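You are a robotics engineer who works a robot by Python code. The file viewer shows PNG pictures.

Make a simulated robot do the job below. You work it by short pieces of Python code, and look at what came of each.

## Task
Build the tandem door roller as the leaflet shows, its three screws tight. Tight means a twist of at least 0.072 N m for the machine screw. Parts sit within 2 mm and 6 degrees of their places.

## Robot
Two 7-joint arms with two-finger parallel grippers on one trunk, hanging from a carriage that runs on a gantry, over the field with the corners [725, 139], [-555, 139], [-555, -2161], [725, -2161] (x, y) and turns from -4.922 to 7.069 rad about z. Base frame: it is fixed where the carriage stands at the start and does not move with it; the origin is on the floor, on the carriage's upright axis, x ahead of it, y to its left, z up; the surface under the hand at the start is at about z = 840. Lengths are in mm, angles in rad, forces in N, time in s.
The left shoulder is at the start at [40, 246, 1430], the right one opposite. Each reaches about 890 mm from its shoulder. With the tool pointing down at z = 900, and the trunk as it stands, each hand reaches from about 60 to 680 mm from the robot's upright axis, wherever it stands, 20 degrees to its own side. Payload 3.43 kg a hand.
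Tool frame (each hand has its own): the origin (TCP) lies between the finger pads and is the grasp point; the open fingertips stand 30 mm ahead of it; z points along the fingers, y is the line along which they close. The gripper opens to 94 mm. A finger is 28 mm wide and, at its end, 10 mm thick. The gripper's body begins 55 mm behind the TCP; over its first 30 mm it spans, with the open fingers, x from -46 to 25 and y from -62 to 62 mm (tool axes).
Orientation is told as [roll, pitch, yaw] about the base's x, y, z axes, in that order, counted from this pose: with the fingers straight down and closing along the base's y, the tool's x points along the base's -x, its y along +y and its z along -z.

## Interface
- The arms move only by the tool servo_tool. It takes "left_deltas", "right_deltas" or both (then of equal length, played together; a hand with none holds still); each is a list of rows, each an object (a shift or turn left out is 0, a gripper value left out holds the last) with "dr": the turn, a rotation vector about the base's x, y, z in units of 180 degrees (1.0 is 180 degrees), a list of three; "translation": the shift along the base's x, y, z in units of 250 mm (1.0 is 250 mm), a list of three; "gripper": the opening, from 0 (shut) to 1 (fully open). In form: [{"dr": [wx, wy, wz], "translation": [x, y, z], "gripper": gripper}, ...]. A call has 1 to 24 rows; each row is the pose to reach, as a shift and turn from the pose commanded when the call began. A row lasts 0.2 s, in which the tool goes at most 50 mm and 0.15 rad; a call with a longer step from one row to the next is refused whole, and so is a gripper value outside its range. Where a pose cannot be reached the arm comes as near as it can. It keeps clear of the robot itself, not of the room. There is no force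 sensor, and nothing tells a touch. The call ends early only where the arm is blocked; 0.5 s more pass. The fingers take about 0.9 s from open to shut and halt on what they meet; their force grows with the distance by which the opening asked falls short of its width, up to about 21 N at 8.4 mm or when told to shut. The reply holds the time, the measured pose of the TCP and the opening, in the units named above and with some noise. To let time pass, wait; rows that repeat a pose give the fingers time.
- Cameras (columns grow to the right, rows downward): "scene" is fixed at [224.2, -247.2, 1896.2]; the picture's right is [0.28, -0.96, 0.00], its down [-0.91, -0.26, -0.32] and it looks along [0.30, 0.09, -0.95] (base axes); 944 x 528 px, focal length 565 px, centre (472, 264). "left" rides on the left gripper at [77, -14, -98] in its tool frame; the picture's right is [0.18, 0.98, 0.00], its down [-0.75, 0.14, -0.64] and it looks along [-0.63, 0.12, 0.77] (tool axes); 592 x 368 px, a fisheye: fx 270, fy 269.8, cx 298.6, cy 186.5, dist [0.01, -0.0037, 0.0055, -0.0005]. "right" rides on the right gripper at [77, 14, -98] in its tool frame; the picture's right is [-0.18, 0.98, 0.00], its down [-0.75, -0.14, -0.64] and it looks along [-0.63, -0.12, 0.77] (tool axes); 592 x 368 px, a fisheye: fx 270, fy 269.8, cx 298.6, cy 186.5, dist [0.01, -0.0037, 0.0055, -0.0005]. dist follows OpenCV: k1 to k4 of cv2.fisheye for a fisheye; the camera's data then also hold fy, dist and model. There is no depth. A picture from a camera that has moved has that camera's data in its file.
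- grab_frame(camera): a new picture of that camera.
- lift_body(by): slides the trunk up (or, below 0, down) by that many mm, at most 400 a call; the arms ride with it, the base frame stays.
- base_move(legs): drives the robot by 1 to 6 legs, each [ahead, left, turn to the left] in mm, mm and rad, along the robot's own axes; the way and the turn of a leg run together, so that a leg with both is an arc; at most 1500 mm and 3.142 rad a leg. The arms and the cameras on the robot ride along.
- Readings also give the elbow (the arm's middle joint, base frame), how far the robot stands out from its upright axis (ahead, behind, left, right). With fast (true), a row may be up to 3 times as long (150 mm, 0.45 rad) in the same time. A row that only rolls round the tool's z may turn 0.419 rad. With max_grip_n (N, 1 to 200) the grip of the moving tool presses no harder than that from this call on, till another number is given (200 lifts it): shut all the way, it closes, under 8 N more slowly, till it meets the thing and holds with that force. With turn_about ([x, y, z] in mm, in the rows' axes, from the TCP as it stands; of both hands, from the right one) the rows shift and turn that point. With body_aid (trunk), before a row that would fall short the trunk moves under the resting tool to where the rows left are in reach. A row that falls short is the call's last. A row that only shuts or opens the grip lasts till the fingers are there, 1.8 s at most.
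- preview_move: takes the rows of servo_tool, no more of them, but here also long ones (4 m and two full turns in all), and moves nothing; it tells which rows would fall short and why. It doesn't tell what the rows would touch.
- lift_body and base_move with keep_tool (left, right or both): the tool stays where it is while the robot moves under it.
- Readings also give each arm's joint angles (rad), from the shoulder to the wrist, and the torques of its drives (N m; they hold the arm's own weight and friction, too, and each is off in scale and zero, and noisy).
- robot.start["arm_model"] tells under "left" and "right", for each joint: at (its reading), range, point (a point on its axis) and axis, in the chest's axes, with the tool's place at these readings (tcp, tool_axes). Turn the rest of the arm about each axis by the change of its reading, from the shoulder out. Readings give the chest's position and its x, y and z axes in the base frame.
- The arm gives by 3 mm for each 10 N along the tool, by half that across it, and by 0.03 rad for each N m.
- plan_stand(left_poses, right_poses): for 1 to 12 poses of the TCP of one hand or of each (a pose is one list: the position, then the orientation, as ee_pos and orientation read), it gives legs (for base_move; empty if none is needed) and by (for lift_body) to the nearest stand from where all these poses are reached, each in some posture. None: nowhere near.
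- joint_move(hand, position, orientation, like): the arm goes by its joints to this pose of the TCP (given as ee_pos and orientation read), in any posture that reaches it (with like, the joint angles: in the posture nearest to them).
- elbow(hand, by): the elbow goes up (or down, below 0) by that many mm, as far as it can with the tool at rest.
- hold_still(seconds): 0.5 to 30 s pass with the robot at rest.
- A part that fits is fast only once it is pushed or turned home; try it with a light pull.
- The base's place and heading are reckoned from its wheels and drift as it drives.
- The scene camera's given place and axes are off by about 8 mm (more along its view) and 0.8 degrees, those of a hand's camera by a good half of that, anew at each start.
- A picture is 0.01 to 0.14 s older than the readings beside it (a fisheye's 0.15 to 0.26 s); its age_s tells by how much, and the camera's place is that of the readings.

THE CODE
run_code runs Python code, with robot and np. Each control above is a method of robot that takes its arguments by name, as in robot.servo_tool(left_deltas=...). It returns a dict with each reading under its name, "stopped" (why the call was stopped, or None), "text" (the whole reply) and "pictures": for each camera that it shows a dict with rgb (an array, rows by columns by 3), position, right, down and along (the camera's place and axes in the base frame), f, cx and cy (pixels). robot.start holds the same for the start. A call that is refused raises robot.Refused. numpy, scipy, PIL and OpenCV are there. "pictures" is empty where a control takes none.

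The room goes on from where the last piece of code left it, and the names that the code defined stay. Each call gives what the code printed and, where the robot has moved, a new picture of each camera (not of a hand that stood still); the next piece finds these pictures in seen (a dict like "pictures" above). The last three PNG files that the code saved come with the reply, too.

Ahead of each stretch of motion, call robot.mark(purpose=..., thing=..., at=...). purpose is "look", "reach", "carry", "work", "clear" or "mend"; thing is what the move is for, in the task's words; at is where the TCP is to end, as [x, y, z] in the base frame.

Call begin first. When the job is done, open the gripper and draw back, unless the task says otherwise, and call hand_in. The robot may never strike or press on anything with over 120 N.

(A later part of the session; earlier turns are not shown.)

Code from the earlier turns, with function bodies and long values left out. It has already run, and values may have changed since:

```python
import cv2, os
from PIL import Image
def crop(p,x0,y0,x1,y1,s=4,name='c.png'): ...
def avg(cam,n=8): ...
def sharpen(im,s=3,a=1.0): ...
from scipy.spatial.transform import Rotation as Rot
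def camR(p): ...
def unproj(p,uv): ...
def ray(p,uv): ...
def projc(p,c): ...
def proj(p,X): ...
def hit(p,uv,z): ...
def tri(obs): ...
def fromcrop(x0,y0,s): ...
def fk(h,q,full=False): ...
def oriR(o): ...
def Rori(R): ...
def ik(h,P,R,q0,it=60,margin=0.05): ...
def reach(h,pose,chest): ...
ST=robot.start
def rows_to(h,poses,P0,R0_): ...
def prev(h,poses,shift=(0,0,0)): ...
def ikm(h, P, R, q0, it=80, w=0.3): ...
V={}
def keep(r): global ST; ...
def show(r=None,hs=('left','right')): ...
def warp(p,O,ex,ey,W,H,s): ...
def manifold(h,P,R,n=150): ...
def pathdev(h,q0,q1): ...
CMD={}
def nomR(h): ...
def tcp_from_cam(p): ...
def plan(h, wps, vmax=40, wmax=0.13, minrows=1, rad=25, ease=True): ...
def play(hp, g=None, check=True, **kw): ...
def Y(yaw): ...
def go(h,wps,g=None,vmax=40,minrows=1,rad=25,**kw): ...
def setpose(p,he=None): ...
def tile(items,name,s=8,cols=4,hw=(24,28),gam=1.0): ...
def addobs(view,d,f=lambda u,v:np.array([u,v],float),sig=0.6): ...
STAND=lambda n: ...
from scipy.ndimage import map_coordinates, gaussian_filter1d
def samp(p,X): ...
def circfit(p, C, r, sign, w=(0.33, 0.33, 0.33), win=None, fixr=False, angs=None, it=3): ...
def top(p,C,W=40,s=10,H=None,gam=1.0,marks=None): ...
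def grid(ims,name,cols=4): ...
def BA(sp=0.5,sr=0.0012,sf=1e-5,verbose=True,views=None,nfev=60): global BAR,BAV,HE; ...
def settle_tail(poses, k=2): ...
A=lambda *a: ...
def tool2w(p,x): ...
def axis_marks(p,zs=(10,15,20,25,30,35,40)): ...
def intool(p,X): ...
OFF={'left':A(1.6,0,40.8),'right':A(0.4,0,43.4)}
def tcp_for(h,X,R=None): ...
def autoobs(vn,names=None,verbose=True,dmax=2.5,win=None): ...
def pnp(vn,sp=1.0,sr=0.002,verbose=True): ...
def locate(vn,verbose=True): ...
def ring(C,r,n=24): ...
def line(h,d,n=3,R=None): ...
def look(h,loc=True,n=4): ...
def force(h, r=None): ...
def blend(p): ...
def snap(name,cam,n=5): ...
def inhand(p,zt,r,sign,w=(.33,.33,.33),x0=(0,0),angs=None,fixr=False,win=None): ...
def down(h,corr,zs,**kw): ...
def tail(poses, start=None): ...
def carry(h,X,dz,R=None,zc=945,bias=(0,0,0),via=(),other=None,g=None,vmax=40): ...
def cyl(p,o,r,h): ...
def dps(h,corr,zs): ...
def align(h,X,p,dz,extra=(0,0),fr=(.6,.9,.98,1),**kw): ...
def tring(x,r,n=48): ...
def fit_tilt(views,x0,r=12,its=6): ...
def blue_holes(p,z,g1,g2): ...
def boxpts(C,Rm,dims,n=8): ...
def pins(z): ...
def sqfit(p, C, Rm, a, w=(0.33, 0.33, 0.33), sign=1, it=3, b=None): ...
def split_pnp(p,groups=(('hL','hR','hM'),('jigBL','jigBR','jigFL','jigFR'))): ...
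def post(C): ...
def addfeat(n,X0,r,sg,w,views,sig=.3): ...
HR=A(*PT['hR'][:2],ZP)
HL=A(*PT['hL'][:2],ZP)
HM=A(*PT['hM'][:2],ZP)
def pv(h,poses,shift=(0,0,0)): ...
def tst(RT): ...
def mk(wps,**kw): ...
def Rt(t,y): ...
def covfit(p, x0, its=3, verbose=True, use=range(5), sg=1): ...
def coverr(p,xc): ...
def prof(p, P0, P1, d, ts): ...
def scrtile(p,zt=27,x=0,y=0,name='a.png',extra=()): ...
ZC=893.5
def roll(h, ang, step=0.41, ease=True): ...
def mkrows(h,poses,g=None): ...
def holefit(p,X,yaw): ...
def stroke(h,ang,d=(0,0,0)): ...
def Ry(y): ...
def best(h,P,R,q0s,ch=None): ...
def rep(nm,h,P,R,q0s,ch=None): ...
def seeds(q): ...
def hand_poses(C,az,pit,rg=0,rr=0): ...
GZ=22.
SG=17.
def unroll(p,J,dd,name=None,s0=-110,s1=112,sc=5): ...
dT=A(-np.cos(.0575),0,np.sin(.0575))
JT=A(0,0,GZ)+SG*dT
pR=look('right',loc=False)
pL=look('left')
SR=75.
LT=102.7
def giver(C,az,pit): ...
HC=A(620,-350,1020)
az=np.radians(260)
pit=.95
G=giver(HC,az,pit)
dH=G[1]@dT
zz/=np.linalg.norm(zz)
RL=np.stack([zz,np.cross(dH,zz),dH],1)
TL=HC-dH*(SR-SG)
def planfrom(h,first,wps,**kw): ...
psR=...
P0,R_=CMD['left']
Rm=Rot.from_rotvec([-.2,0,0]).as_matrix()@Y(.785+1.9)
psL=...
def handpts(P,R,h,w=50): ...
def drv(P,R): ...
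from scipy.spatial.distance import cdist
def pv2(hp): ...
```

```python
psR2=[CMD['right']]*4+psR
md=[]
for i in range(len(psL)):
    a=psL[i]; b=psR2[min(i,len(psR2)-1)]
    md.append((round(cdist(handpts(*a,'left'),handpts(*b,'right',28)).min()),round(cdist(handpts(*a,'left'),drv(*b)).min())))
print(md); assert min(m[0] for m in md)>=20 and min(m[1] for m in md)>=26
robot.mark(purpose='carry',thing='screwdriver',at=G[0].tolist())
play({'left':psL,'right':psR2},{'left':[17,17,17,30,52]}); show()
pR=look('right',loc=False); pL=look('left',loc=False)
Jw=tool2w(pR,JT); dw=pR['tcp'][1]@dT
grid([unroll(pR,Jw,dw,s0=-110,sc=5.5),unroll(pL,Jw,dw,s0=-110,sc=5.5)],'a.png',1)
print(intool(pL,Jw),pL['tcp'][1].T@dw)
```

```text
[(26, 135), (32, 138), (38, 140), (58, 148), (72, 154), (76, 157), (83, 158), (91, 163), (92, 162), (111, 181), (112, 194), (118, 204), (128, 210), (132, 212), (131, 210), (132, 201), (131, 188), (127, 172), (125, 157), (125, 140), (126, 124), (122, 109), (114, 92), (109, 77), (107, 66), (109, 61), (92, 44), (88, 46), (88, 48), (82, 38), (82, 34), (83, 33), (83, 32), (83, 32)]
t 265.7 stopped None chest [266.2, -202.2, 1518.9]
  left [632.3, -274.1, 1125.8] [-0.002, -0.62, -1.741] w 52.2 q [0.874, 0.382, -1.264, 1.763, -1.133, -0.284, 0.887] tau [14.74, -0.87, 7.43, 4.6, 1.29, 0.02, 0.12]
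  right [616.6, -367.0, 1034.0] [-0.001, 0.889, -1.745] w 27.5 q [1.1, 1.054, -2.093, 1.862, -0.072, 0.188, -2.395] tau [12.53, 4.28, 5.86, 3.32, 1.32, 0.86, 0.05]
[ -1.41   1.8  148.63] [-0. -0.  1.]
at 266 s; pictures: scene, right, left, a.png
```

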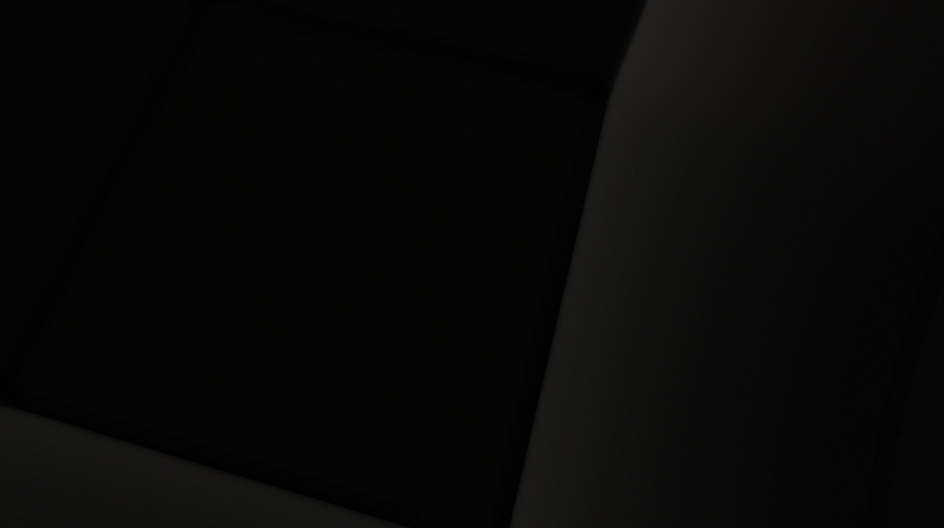

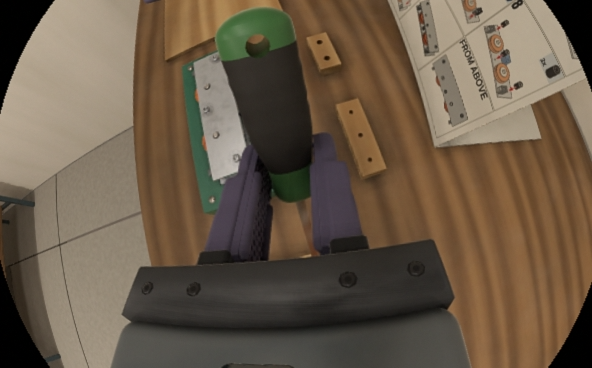

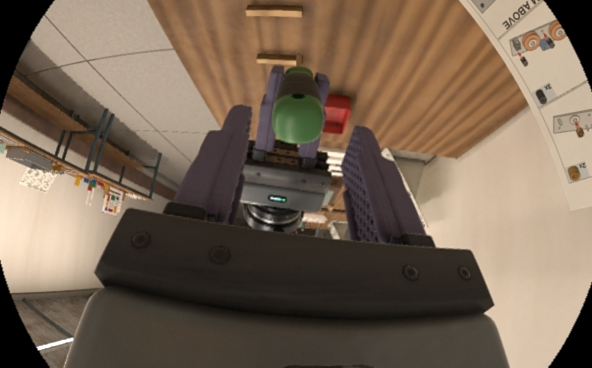

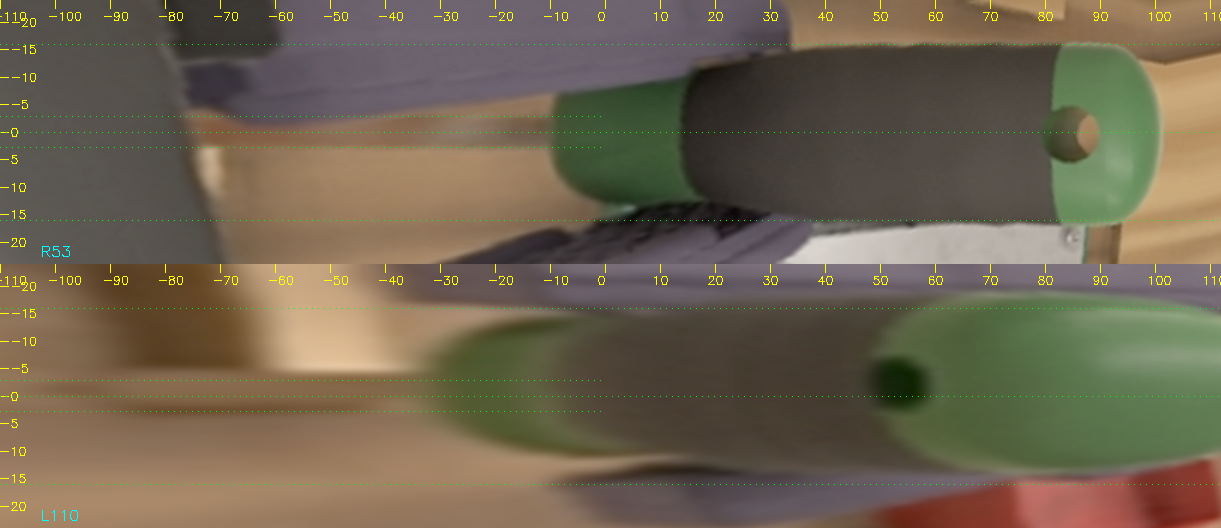

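```python
PROF=[(-102.7,0.3),(-98,2.6),(-87,2.7),(-87,3.1),(0,3.1),(6,13.1),(20.5,11.9),(45,15.8),(84,16.3),(95,15.5),(101,6)]
def dring(Jw,dw,s,r,n=36):
    a=np.cross(dw,[1,0,0.]); a/=np.linalg.norm(a); b=np.cross(dw,a); t=np.linspace(0,2*np.pi,n,endpoint=False)[:,None]
    return Jw-s*dw+r*(np.cos(t)*a+np.sin(t)*b)
def dmodel(Jw,dw): return np.r_[dring(Jw,dw,84,16.3),dring(Jw,dw,20.5,11.9),dring(Jw,dw,-87,3,10),[Jw+LT*dw]]
p=pL
u=proj(p,Jw-30*dw)
tile([(p,u,proj(p,dmodel(Jw,dw))),(p,u)],'a.png',s=7,cols=2,hw=(42,56),gam=.6)
tile([(pR,(270,100),proj(pR,dmodel(Jw,dw)))],'b.png',s=4,cols=1,hw=(70,104),gam=.6)
```

```text
at 266 s; pictures: a.png, b.png
```

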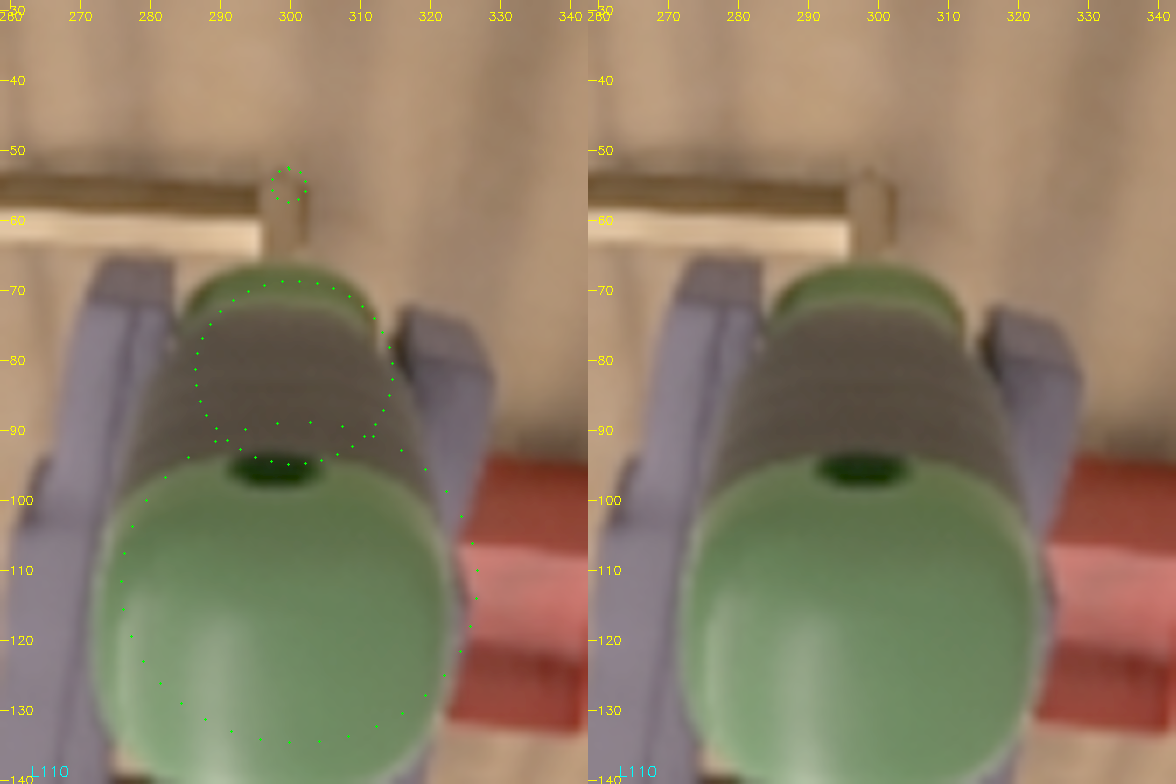

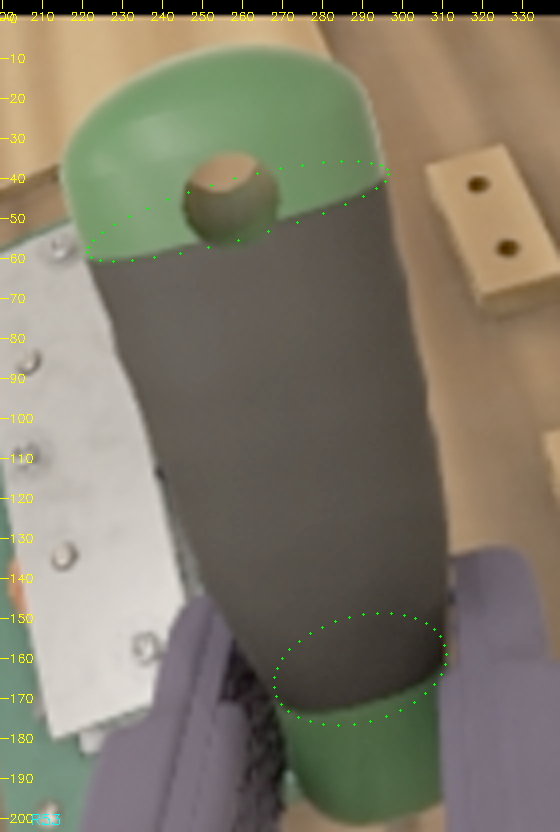

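```python
P0,R_=CMD['left']; d=R_@A(-2.2,-0.3,73.4)
robot.mark(purpose='reach',thing='screwdriver',at=(P0+d).tolist())
play({'left':[(P0+d*f,R_) for f in (.1,.3,.55,.77,.92,.985,1,1)]},{'left':[52,52,50,48,46,44,44]}); show()
pR=look('right',loc=False); pL=look('left',loc=False); p=pL
Jl=tool2w(p,[0,0,SR]); dl=p['tcp'][1][:,2]
u=proj(p,Jl)
tile([(p,(298,105),proj(p,dmodel(Jl,dl))),(p,(298,105))],'a.png',s=6,cols=2,hw=(50,70),gam=.6)
tile([(p,(299,64),proj(p,dmodel(Jl,dl))),(p,(299,64))],'b.png',s=18,cols=2,hw=(14,14),gam=.8)
Jw=tool2w(pR,JT); dw=pR['tcp'][1]@dT; print(intool(pL,Jw),1000*pL['tcp'][1].T@dw)
```

```text
t 267.9 stopped None chest [266.2, -202.2, 1518.9]
  left [624.6, -318.9, 1068.5] [0.004, -0.618, -1.749] w 44.0 q [0.813, 0.255, -1.34, 1.571, -1.007, -0.333, 0.752] tau [14.76, -3.07, 7.15, 5.19, 1.17, 0.19, 0.07]
  right [616.6, -367.0, 1033.9] [-0.001, 0.889, -1.747] w 27.5 q [1.1, 1.054, -2.093, 1.862, -0.072, 0.188, -2.395] tau [12.63, 3.53, 6.12, 3.48, 1.22, 0.86, 0.02]
[ 2.1   0.79 76.  ] [ -6.3   -2.89 999.98]
at 268 s; pictures: scene, left, a.png, b.png
```

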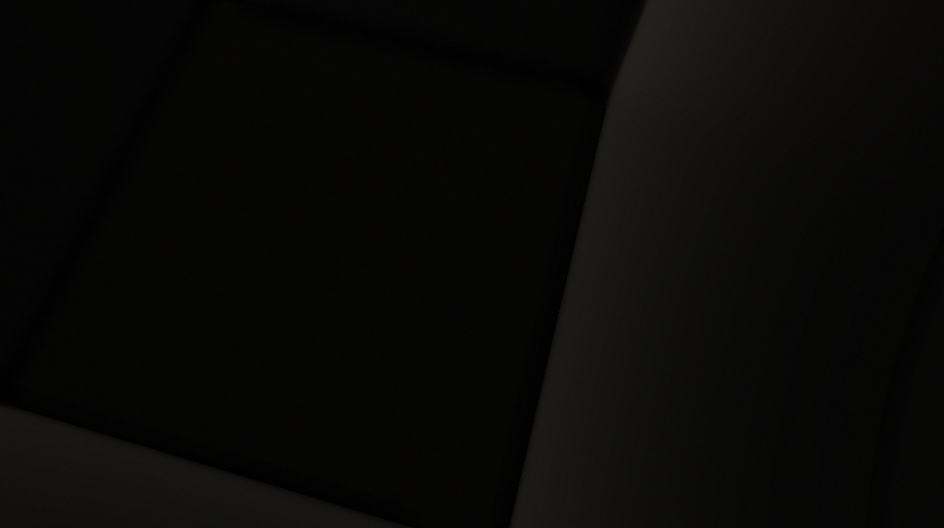

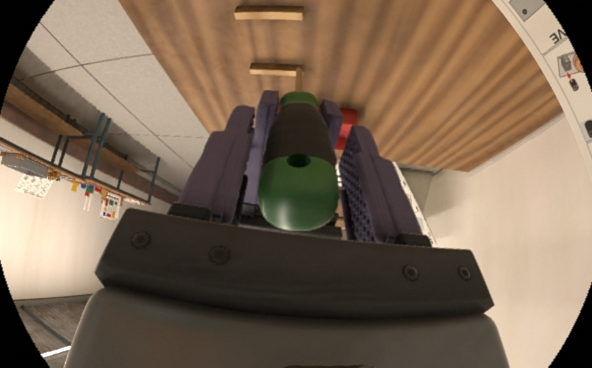

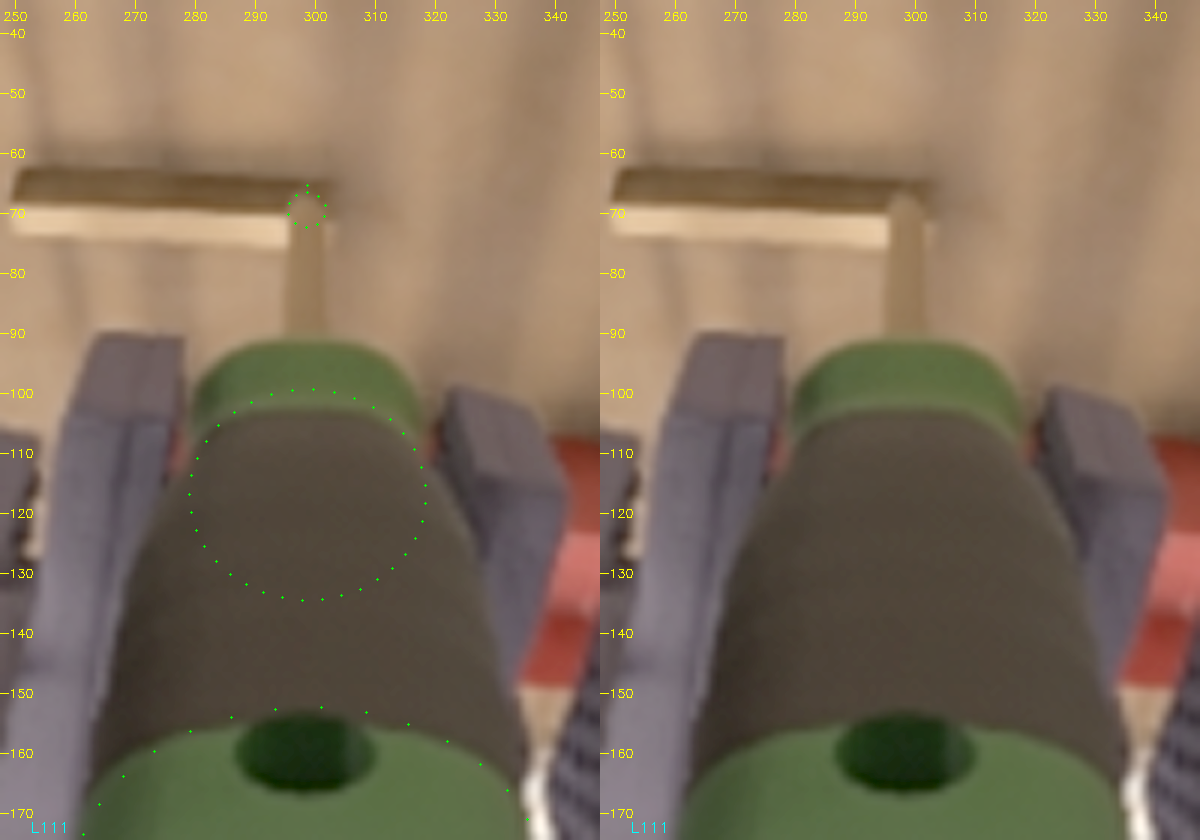

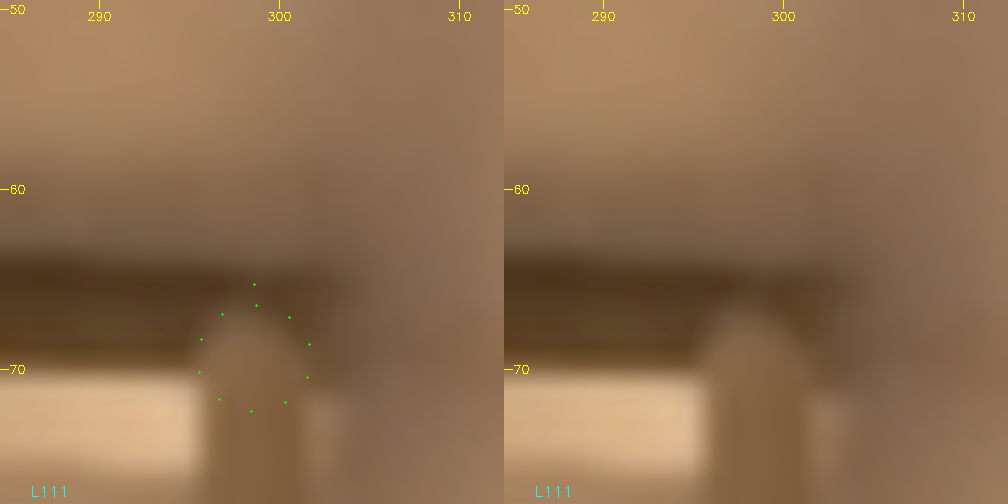

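```python
play({'left':[CMD['left']]*2},{'left':0},max_grip_n=200); show()
HAND=dict(CMD); HANDR={'left':(np.array(ST['left_ee_pos']),ST['left_joint angles']),'right':(np.array(ST['right_ee_pos']),ST['right_joint angles'])}
assert 28<ST['left_gripper_width']<34
pa=look('left',loc=False)
robot.mark(purpose='clear',thing='screwdriver',at=(CMD['right'][0]-CMD['right'][1][:,2]*50).tolist())
play({'right':[CMD['right']]*2},{'right':46}); show()
pL=look('left',loc=False); pR=look('right',loc=False); p=pL
Jl=tool2w(p,[0,0,SR]); dl=p['tcp'][1][:,2]
tile([(pa,(298,105),proj(p,dmodel(Jl,dl))),(p,(298,105),proj(p,dmodel(Jl,dl)))],'a.png',s=6,cols=2,hw=(50,70),gam=.6)
tile([(pa,(299,64),proj(p,dmodel(Jl,dl))),(p,(299,64),proj(p,dmodel(Jl,dl)))],'b.png',s=18,cols=2,hw=(14,14),gam=.8)
```

```text
t 268.6 stopped None chest [266.2, -202.2, 1518.9]
  left [624.6, -318.8, 1068.7] [0.004, -0.618, -1.749] w 32.8 q [0.813, 0.255, -1.34, 1.571, -1.009, -0.333, 0.752] tau [15.01, -2.86, 6.96, 4.77, 1.21, 0.14, 0.11]
  right [616.7, -367.1, 1033.9] [-0.003, 0.888, -1.748] w 27.5 q [1.1, 1.054, -2.093, 1.862, -0.072, 0.188, -2.395] tau [12.0, 3.37, 6.23, 3.59, 1.27, 0.98, 0.1]
t 269.9 stopped None chest [266.2, -202.2, 1518.9]
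  left [624.7, -318.9, 1068.4] [0.004, -0.616, -1.749] w 32.8 q [0.813, 0.255, -1.342, 1.569, -1.007, -0.333, 0.752] tau [14.49, -3.51, 7.15, 4.93, 1.32, 0.28, 0.05]
  right [616.7, -367.0, 1033.9] [-0.003, 0.888, -1.748] w 45.3 q [1.1, 1.054, -2.093, 1.862, -0.072, 0.188, -2.395] tau [12.16, 4.05, 6.04, 3.11, 1.13, 0.72, 0.03]
at 270 s; pictures: scene, right, left, a.png, b.png
```

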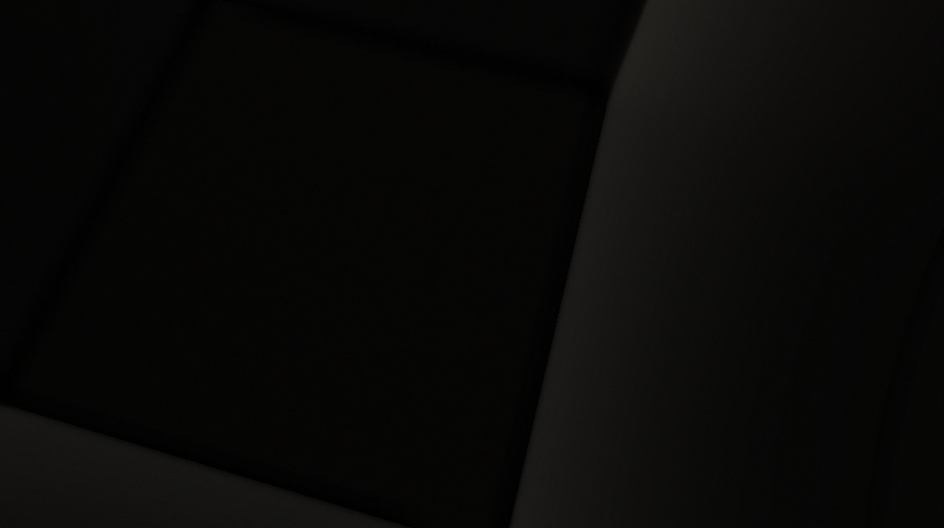

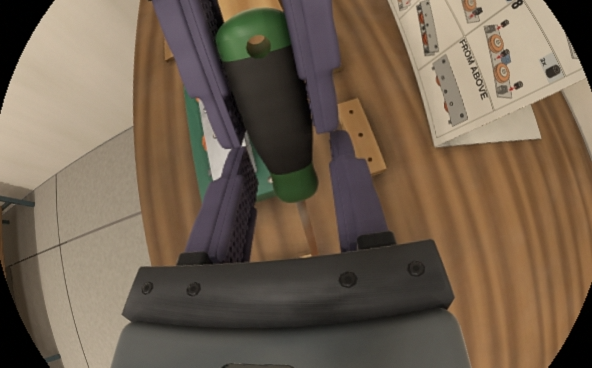

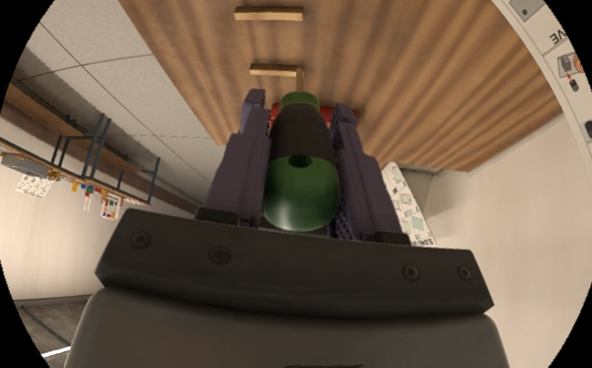

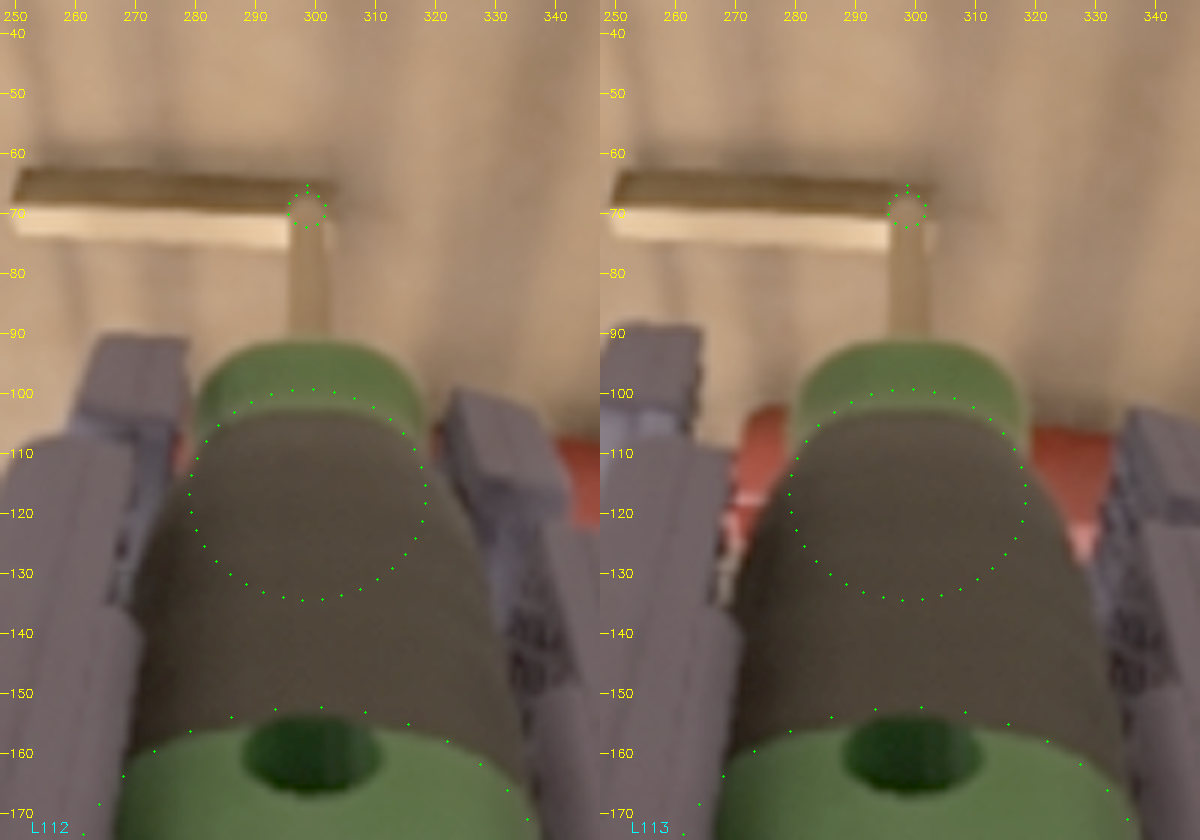

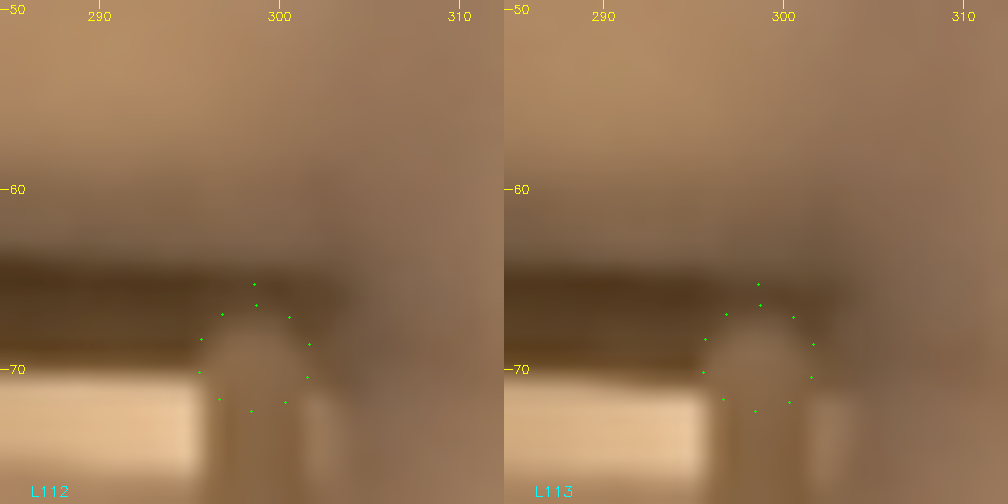

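```python
OFF['left']=A(-0.6,0,SR+LT)
ZH=899.0
SCR={'R':A(HR[0]+.3,HR[1]-.3,ZH),'M':A(HM[0]+.3,HM[1]-.4,ZH),'L':A(HL[0],HL[1]-.4,ZH)}
YS=-0.9
TD=tcp_for('left',SCR['R']+A(0,0,7),Y(YS))+A(-.3,0,-.3)
RP=Y(np.radians(262))@Rot.from_rotvec([0,1.03,0]).as_matrix(); TP=A(583,-378,920); print(RP[:,2],TP+RP@A(84,21,-98))
P0,R_=CMD['right']; zb=R_[:,2]
psR=planfrom('right',[(P0-zb*z,R_) for z in (5,18,36)],[(P0-zb*62,R_),(A(596,-425,985),Rot.from_matrix([R_,RP]).mean().as_matrix()),(TP,RP)],rad=35,vmax=17)
P0,R_=CMD['left']
psL=planfrom('left',[(P0,R_)]*3,[(P0+A(-8,22,22),Rot.from_rotvec([.22,0,0]).as_matrix()@R_),(TD+A(4,2,16),Y(YS-.08)),(TD,Y(YS))],rad=25,wmax=.13)
print(len(psL),len(psR))
def drvL(P,R): return P+np.linspace(-26,SR+LT,30)[:,None]*R[:,2]
for i in range(max(len(psL),len(psR))):
    a=psL[min(i,len(psL)-1)]; b=psR[min(i,len(psR)-1)]
    print(i,np.round(a[0]),'tip',np.round(drvL(*a)[-1]),np.round(b[0]),round(cdist(handpts(*a,'left',32),handpts(*b,'right',46)).min()),round(cdist(drvL(*a),handpts(*b,'right',46)).min()),'low',round(handpts(*b,'right',46)[:,2].min()))
print(pv2({'left':psL,'right':psR}))
print(pv2({'left':psL[::3]+[(TD-A(0,0,9),Y(YS-a)) for a in np.linspace(0,4.8,12)],'right':psR[::3]+[psR[-1]]}))
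```

```text
[ 0.12  0.85 -0.51] [ 598.12 -421.3  1042.47]
17 19
0 [ 625. -319. 1067.] tip [ 607. -421.  923.] [ 616. -371. 1037.] 15 23 low 1007
1 [ 625. -319. 1067.] tip [ 607. -421.  923.] [ 615. -381. 1045.] 14 24 low 1015
2 [ 625. -319. 1067.] tip [ 607. -421.  923.] [ 612. -394. 1056.] 15 33 low 1026
3 [ 623. -314. 1073.] tip [ 605. -408.  923.] [ 611. -400. 1061.] 25 40 low 1031
4 [ 618. -302. 1084.] tip [ 600. -378.  924.] [ 608. -413. 1067.] 52 60 low 1037
5 [ 610. -296. 1090.] tip [ 595. -360.  924.] [ 606. -417. 1052.] 65 64 low 1022
6 [ 604. -294. 1092.] tip [ 594. -349.  923.] [ 603. -419. 1037.] 74 66 low 1007
7 [ 596. -292. 1093.] tip [ 590. -338.  921.] [ 601. -421. 1021.] 85 69 low 991
8 [ 587. -290. 1094.] tip [ 585. -326.  920.] [ 599. -422. 1005.] 97 73 low 976
9 [ 579. -288. 1096.] tip [ 579. -315.  920.] [ 596. -420.  990.] 101 76 low 961
10 [ 571. -286. 1097.] tip [ 572. -302.  920.] [ 594. -415.  975.] 102 79 low 946
11 [ 563. -284. 1098.] tip [ 564. -290.  921.] [ 591. -408.  961.] 100 80 low 932
12 [ 555. -284. 1089.] tip [ 555. -284.  912.] [ 589. -399.  949.] 93 76 low 920
13 [ 554. -285. 1085.] tip [ 554. -285.  907.] [ 586. -389.  936.] 94 66 low 908
14 [ 554. -285. 1084.] tip [ 554. -285.  906.] [ 584. -380.  923.] 86 57 low 895
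15 [ 554. -285. 1084.] tip [ 554. -285.  906.] [ 583. -379.  921.] 85 55 low 893
16 [ 554. -285. 1083.] tip [ 554. -285.  906.] [ 583. -378.  920.] 84 55 low 892
17 [ 554. -285. 1083.] tip [ 554. -285.  906.] [ 583. -378.  920.] 84 55 low 892
18 [ 554. -285. 1083.] tip [ 554. -285.  906.] [ 583. -378.  920.] 84 55 low 892
every row is in reach
every row is in reach
at 270 s; pictures: scene
```

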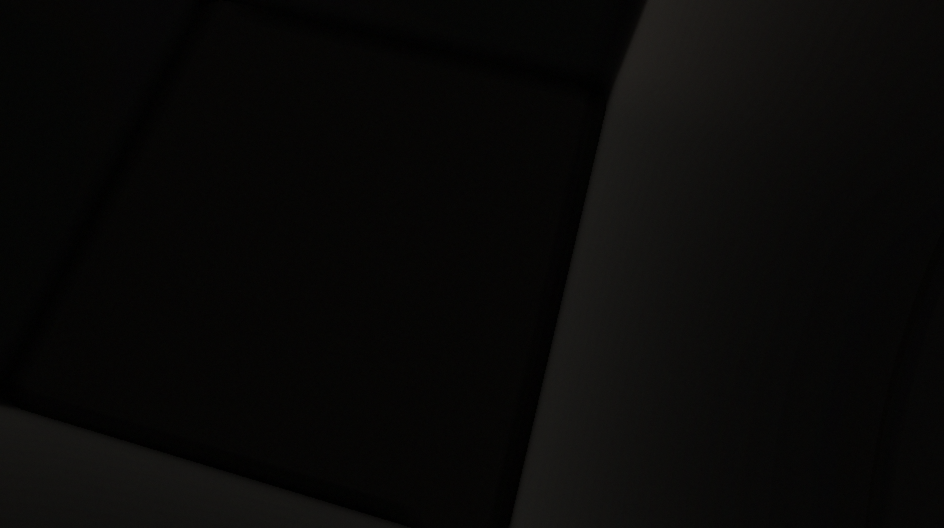

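```python
robot.mark(purpose='carry',thing='screwdriver',at=TD.tolist())
play({'left':psL,'right':psR}); show()
pL=look('left'); pR=look('right')
def tipview(X,name='a.png',mk_=True):
    Tw=tool2w(pL,OFF['left']); dl=pL['tcp'][1][:,2]
    M=np.r_[ring(X,4.25,20),ring(Tw-dl*15.6,3,10),[Tw]]
    tile([(pL,proj(pL,X),proj(pL,M)),(pL,proj(pL,X)),(pR,proj(pR,X+A(0,0,5)),proj(pR,M)),(pR,proj(pR,X+A(0,0,5)))],name,s=8,cols=4,hw=(20,30),gam=.8)
    print('tip-head',Tw-X,'cmd-vis',CMD['left'][0]-pL['tcp'][0])
tipview(SCR['R'])
```

```text
t 274.0 stopped None chest [266.2, -202.2, 1519.3]
  left [554.1, -284.3, 1084.2] [0.003, 0.001, -0.9] w 32.8 q [1.354, -0.124, -1.922, 1.693, -1.276, -0.253, 2.485] tau [14.14, -2.39, 8.05, 0.47, 0.19, -0.25, 0.09]
  right [583.3, -376.4, 919.9] [-0.009, 1.027, -1.723] w 45.3 q [0.784, 0.846, -2.096, 1.422, 0.241, 0.487, -2.449] tau [11.75, 5.13, 3.83, 2.27, 1.07, 0.77, 0.04]
L114 n 6 ['b2a', 'b2b', 'b3a', 'b3b', 'jigFR', 'caR'] rms 0.10 tcp [ 554.2  -285.55 1084.05] ori(mrad) [   2.53    0.85 -897.81] d [ 0.34 -0.3  -0.14]
R56 n 5 ['b2b', 'b3a', 'b3b', 'jigBR', 'jigFR'] rms 0.04 tcp [ 582.98 -379.91  918.65] ori(mrad) [   -9.34  1026.78 -1722.47] d [-0.93 -2.31 -0.53]
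tip-head [ 0.16 -0.04  7.35] cmd-vis [-0.21  0.44 -0.65]
at 274 s; pictures: scene, right, left, a.png
```

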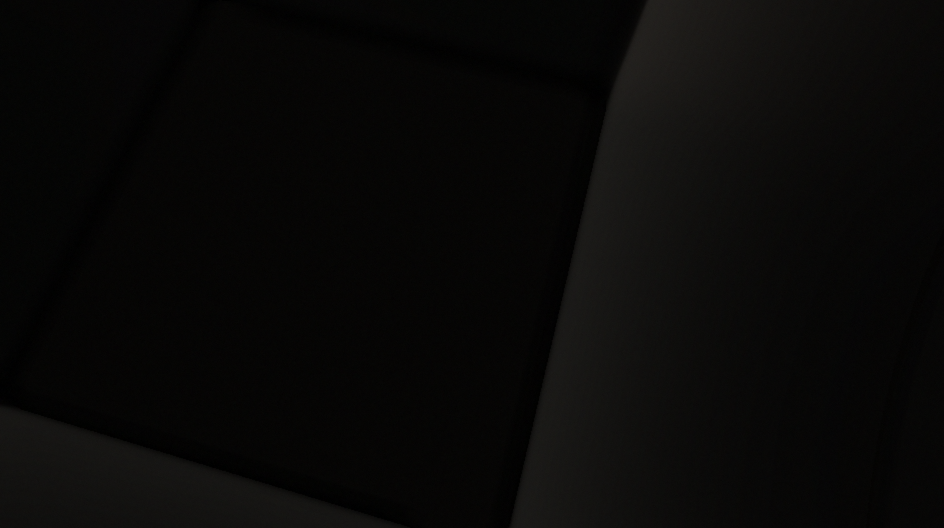

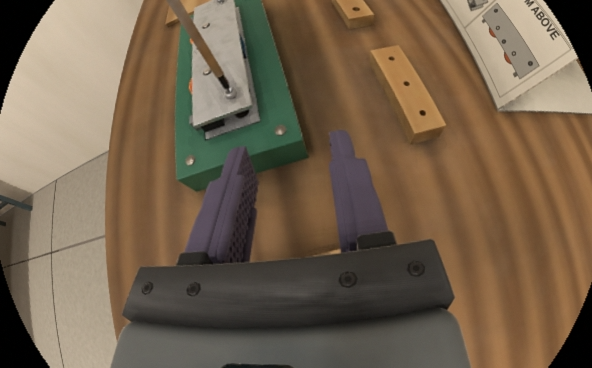

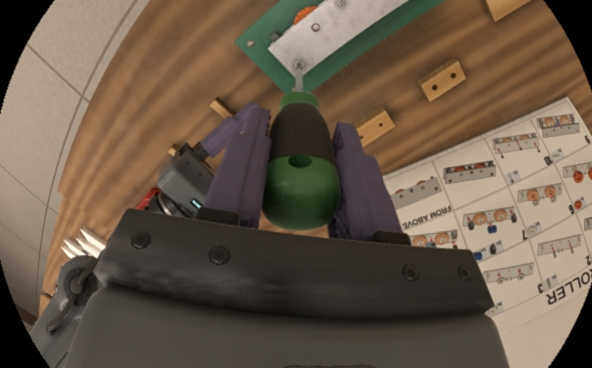

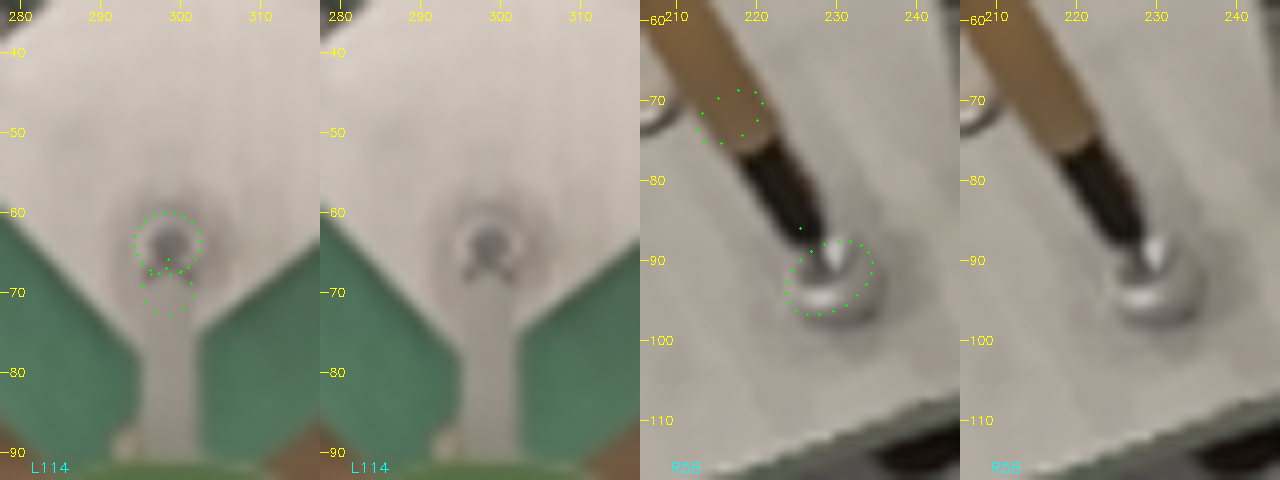

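```python
Xt,e=tri([(pL,A(298.5,66)),(pR,A(227.3,88.7))]); Xh,e2=tri([(pL,A(298.5,64)),(pR,A(229.3,91.3))]); print(Xt,e,intool(pL,Xt),Xh,e2)
OFF['left']=A(-0.5,0,180.0)
robot.mark(purpose='work',thing='screw',at=(TD-A(0,0,9)).tolist())
down('left',(0,0),[2.5,4.5,5.6,6,6]); show(hs=['left'])
pL=look('left'); pR=look('right'); tipview(SCR['R'])
```

```text
[ 555.32 -286.22  903.82] [array([-0.2, -0.1]), array([ 0.2, -0.2])] [ -1.38   0.01 180.23] [ 554.91 -285.39  899.48] [array([0.2, 0.1]), array([-0.2,  0.2])]
t 275.1 stopped None chest [266.2, -202.3, 1519.4]
  left [552.6, -284.0, 1076.6] [-0.002, 0.004, -0.902] w 32.8 q [1.342, -0.124, -1.93, 1.681, -1.267, -0.258, 2.471] tau [14.28, -1.29, 7.15, 0.17, 0.4, -0.61, 0.14]
L115 n 6 ['b2a', 'b2b', 'b3a', 'b3b', 'jigFR', 'caR'] rms 0.15 tcp [ 554.42 -284.52 1078.67] ori(mrad) [   0.08    4.19 -898.78] d [1.67 0.48 1.27]
R57 n 5 ['b2b', 'b3a', 'b3b', 'b3c', 'jigFR'] rms 0.11 tcp [ 583.85 -379.02  918.63] ori(mrad) [   -9.72  1027.01 -1722.5 ] d [-0.18 -1.07 -0.48]
tip-head [-0.39  1.27 -0.33] cmd-vis [-0.43 -0.6  -1.27]
at 275 s; pictures: scene, left, a.png
```

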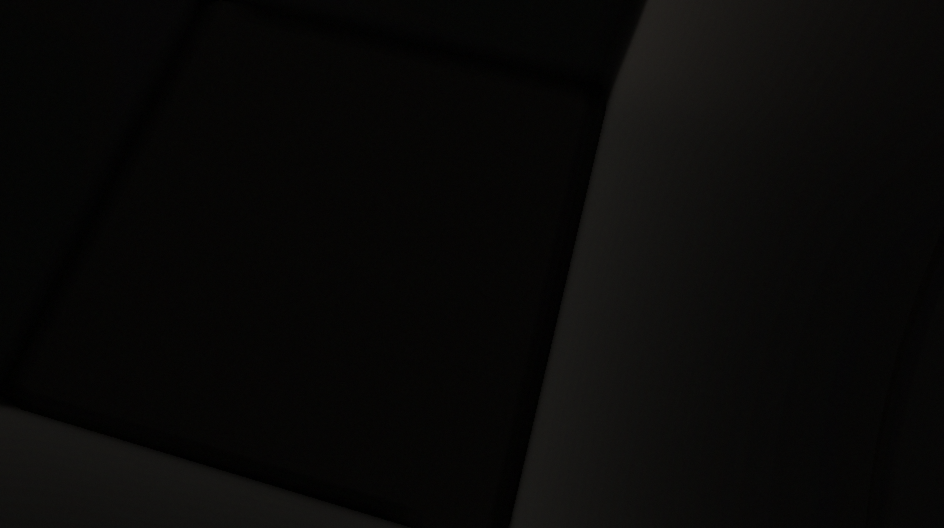

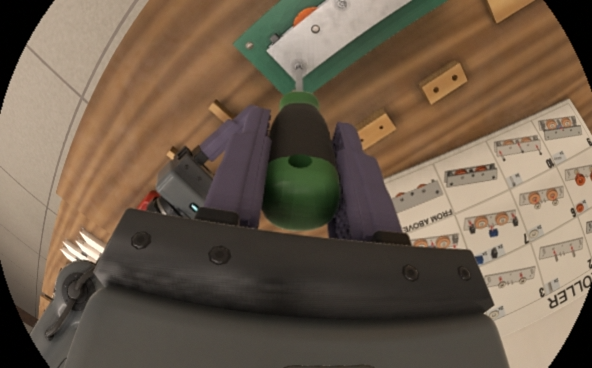

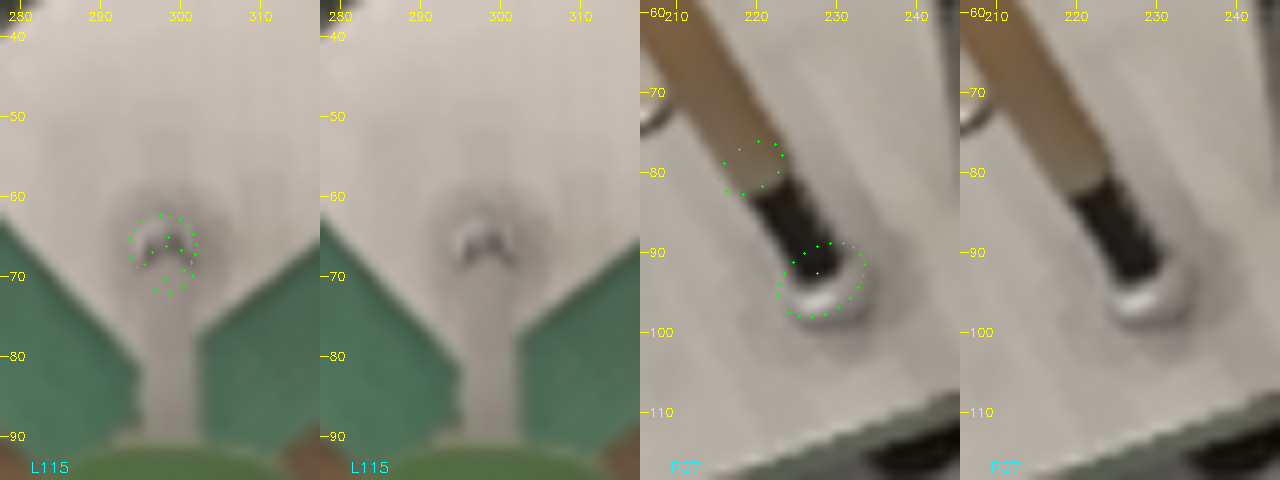

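```python
TURN={'R':0,'M':0,'L':0}
def status(k,name='a.png'):
    global pL,pR
    show(hs=['left']); pL=look('left'); pR=look('right'); tipview(SCR[k],name)
def taus(n=5):
    T=[]
    for i in range(n): T.append(robot.grab_frame(camera='left')['left_joint torques'])
    return np.mean(T,0),np.std(T,0)
P0,R_=CMD['left']
pre=[(P0+A(0,-.3,-z),R_) for z in (1.8,3.2)]
sv=CMD['left']; CMD['left']=pre[-1]; ps=pre+stroke('left',1.7,(0,0,-.3)); CMD['left']=sv
play({'left':ps+[ps[-1]]}); TURN['R']+=1.7; status('R'); print(taus())
```

```text
t 277.1 stopped None chest [267.1, -201.9, 1521.2]
  left [553.6, -285.6, 1076.1] [-0.007, -0.002, -2.599] w 32.9 q [1.471, -0.187, -2.065, 1.698, -1.112, -0.148, 0.843] tau [13.89, -0.64, 5.57, -1.3, 0.33, -0.53, 0.08]
L116 n 1 ['caR'] rms 0.02 tcp [ 554.33 -286.43 1076.92] ori(mrad) [   -6.54    -2.19 -2598.97] d [ 0.1 -0.7 -0. ]
R58 n 6 ['b2b', 'b3a', 'b3b', 'b3c', 'jigBR', 'jigFR'] rms 0.08 tcp [ 583.41 -379.29  919.5 ] ori(mrad) [  -11.2   1027.24 -1723.34] d [-1.08 -1.12 -0.72]
tip-head [-1.71 -0.3  -2.08] cmd-vis [-0.34  1.02 -3.02]
Traceback (most recent call last):
  File "code175", line 12, in <module>
    play({'left':ps+[ps[-1]]}); TURN['R']+=1.7; status('R'); print(taus())
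                                                                   ~~~~^^
  File "code175", line 7, in taus
    for i in range(n): T.append(robot.grab_frame(camera='left')['left_joint torques'])
                                ~~~~~~~~~~~~~~~~~~~~~~~~~~~~~~~^^^^^^^^^^^^^^^^^^^^^^
KeyError: 'left_joint torques'
at 277 s; pictures: scene, left, a.png
```

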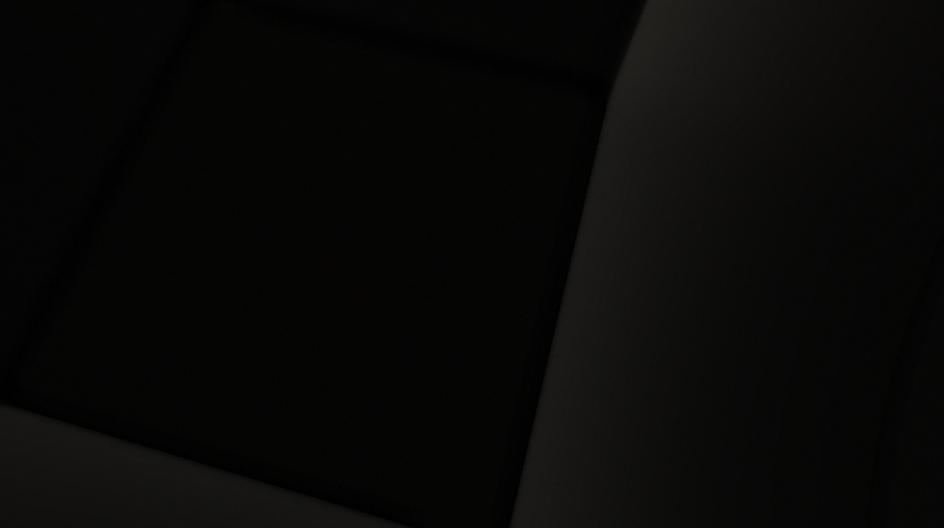

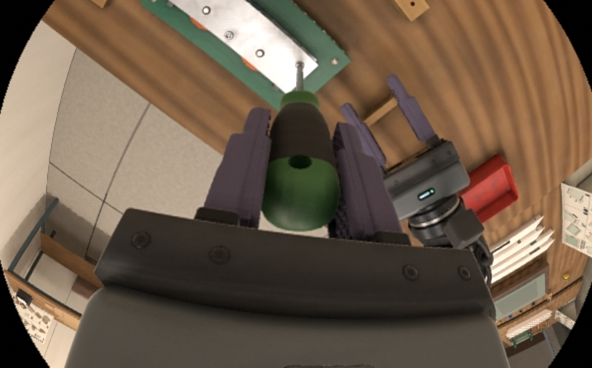

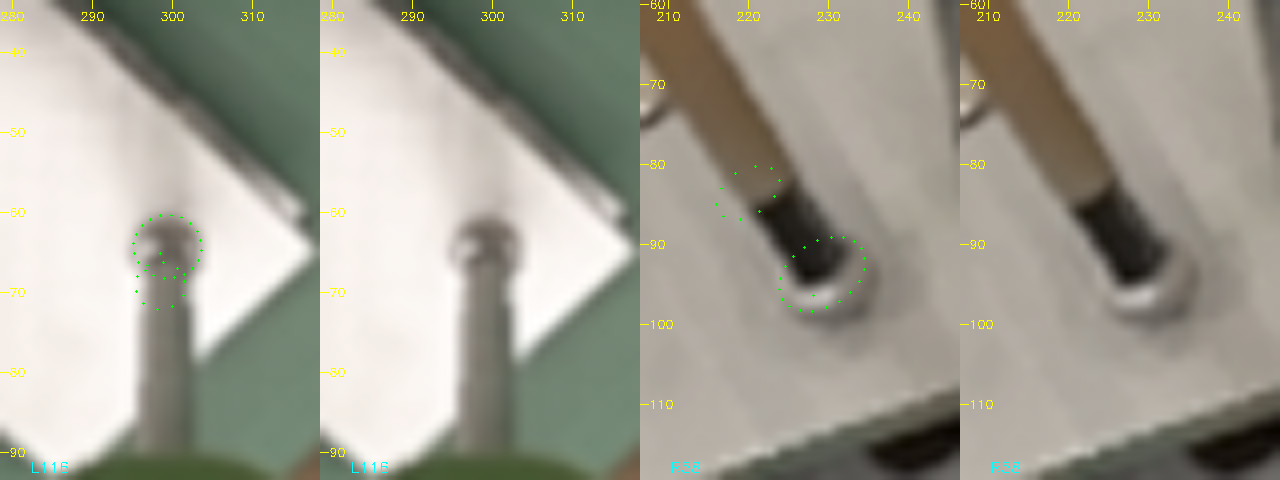

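```python
ps=roll('left',3.2); play({'left':ps+[ps[-1]]}); TURN['R']+=3.2; status('R')
from scipy.signal import find_peaks
def headprof(p,X):
    # vertical line on the near side of the head (r=4.3), and the cover's end edge as reference
    v=p['position']-X; v[2]=0; v/=np.linalg.norm(v); t=np.cross([0,0,1],v)
    zs=np.arange(888,906,.05); a=np.linspace(-.6,.6,13)
    pts=X[None,None]*A(1,1,0)+4.3*(np.cos(a)[:,None]*v+np.sin(a)[:,None]*t)[None]+zs[:,None,None]*A(0,0,1)
    S=samp(p,pts).mean((1,2))
    E=samp(p,A(0,-300.3,0)+np.linspace(545,563,15)[None,:,None]*A(1,0,0)+zs[:,None,None]*A(0,0,1)).mean((1,2))
    return zs,S,E
def plot(curves,name,W=1100,H=420):
    im=np.full((H,W,3),255,np.uint8); x0=min(c[0].min() for c in curves); x1=max(c[0].max() for c in curves); y0=min(c[1].min() for c in curves); y1=max(c[1].max() for c in curves)
    cols=[(0,0,0),(255,0,0),(0,150,0),(0,0,255),(200,120,0),(160,0,160),(0,160,160),(120,120,120)]
    for x in range(int(np.ceil(x0)),int(x1)+1): u=int((x-x0)/(x1-x0)*(W-1)); cv2.line(im,(u,0),(u,H),(225,225,225),1); cv2.putText(im,str(x),(u-12,H-4),0,.35,(0,0,0),1)
    for i,c in enumerate(curves):
        P=np.stack([(c[0]-x0)/(x1-x0)*(W-1),(H-20)*(1-(c[1]-y0)/(y1-y0))],1).astype(np.int32); cv2.polylines(im,[P],False,cols[i%8],1,cv2.LINE_AA); cv2.putText(im,c[2],(10,15+14*i),0,.45,cols[i%8],1)
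    Image.fromarray(im).save(name)
def track(vs,k):
    cur=[]
    for vn in vs:
        zs,S,E=headprof(V[vn],SCR[k]); G=np.gradient(gaussian_filter1d(E,4)); m=(zs>891.5)&(zs<896); ze=zs[m][G[m].argmax()]
        Sn=S/np.median(S[zs<891]); G2=np.gradient(gaussian_filter1d(Sn,4)); zz=zs-(ze-ZC); m=(zz>892.5)&(zz<900.5)
        print(vn,'edge %.2f'%ze,'dark %.2f'%zz[m][Sn[m].argmin()],'rise %.2f'%zz[m][G2[m].argmax()],'bright %.2f'%zz[m][Sn[m].argmax()])
        cur.append((zz,Sn,vn))
    plot(cur,'b.png')
track(['R56','R57','R58','R59'],'R')
```

```text
t 279.3 stopped None chest [265.9, -200.7, 1518.5]
  left [554.0, -285.5, 1075.7] [0.0, -0.003, 0.482] w 32.9 q [1.487, -0.192, -2.077, 1.709, -1.096, -0.147, -2.347] tau [12.99, -0.56, 5.63, -1.25, 0.38, -0.58, 0.04]
L117 n 1 ['caR'] rms 0.05 tcp [ 553.08 -286.99 1075.38] ori(mrad) [ -0.79  -1.98 482.22] d [-0.85 -2.05 -0.57]
R59 n 6 ['b2b', 'b3a', 'b3b', 'b3c', 'jigBR', 'jigFR'] rms 0.09 tcp [ 583.6  -378.93  919.45] ori(mrad) [  -10.85  1027.26 -1723.35] d [-0.25 -1.4  -0.43]
tip-head [-0.76 -1.13 -3.62] cmd-vis [ 0.91  1.58 -1.48]
R56 edge 894.60 dark 895.55 rise 898.70 bright 899.95
R57 edge 894.45 dark 895.75 rise 898.60 bright 899.90
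R58 edge 894.50 dark 895.80 rise 898.35 bright 899.45
R59 edge 894.45 dark 895.90 rise 897.85 bright 899.05
at 279 s; pictures: scene, left, a.png, b.png
```

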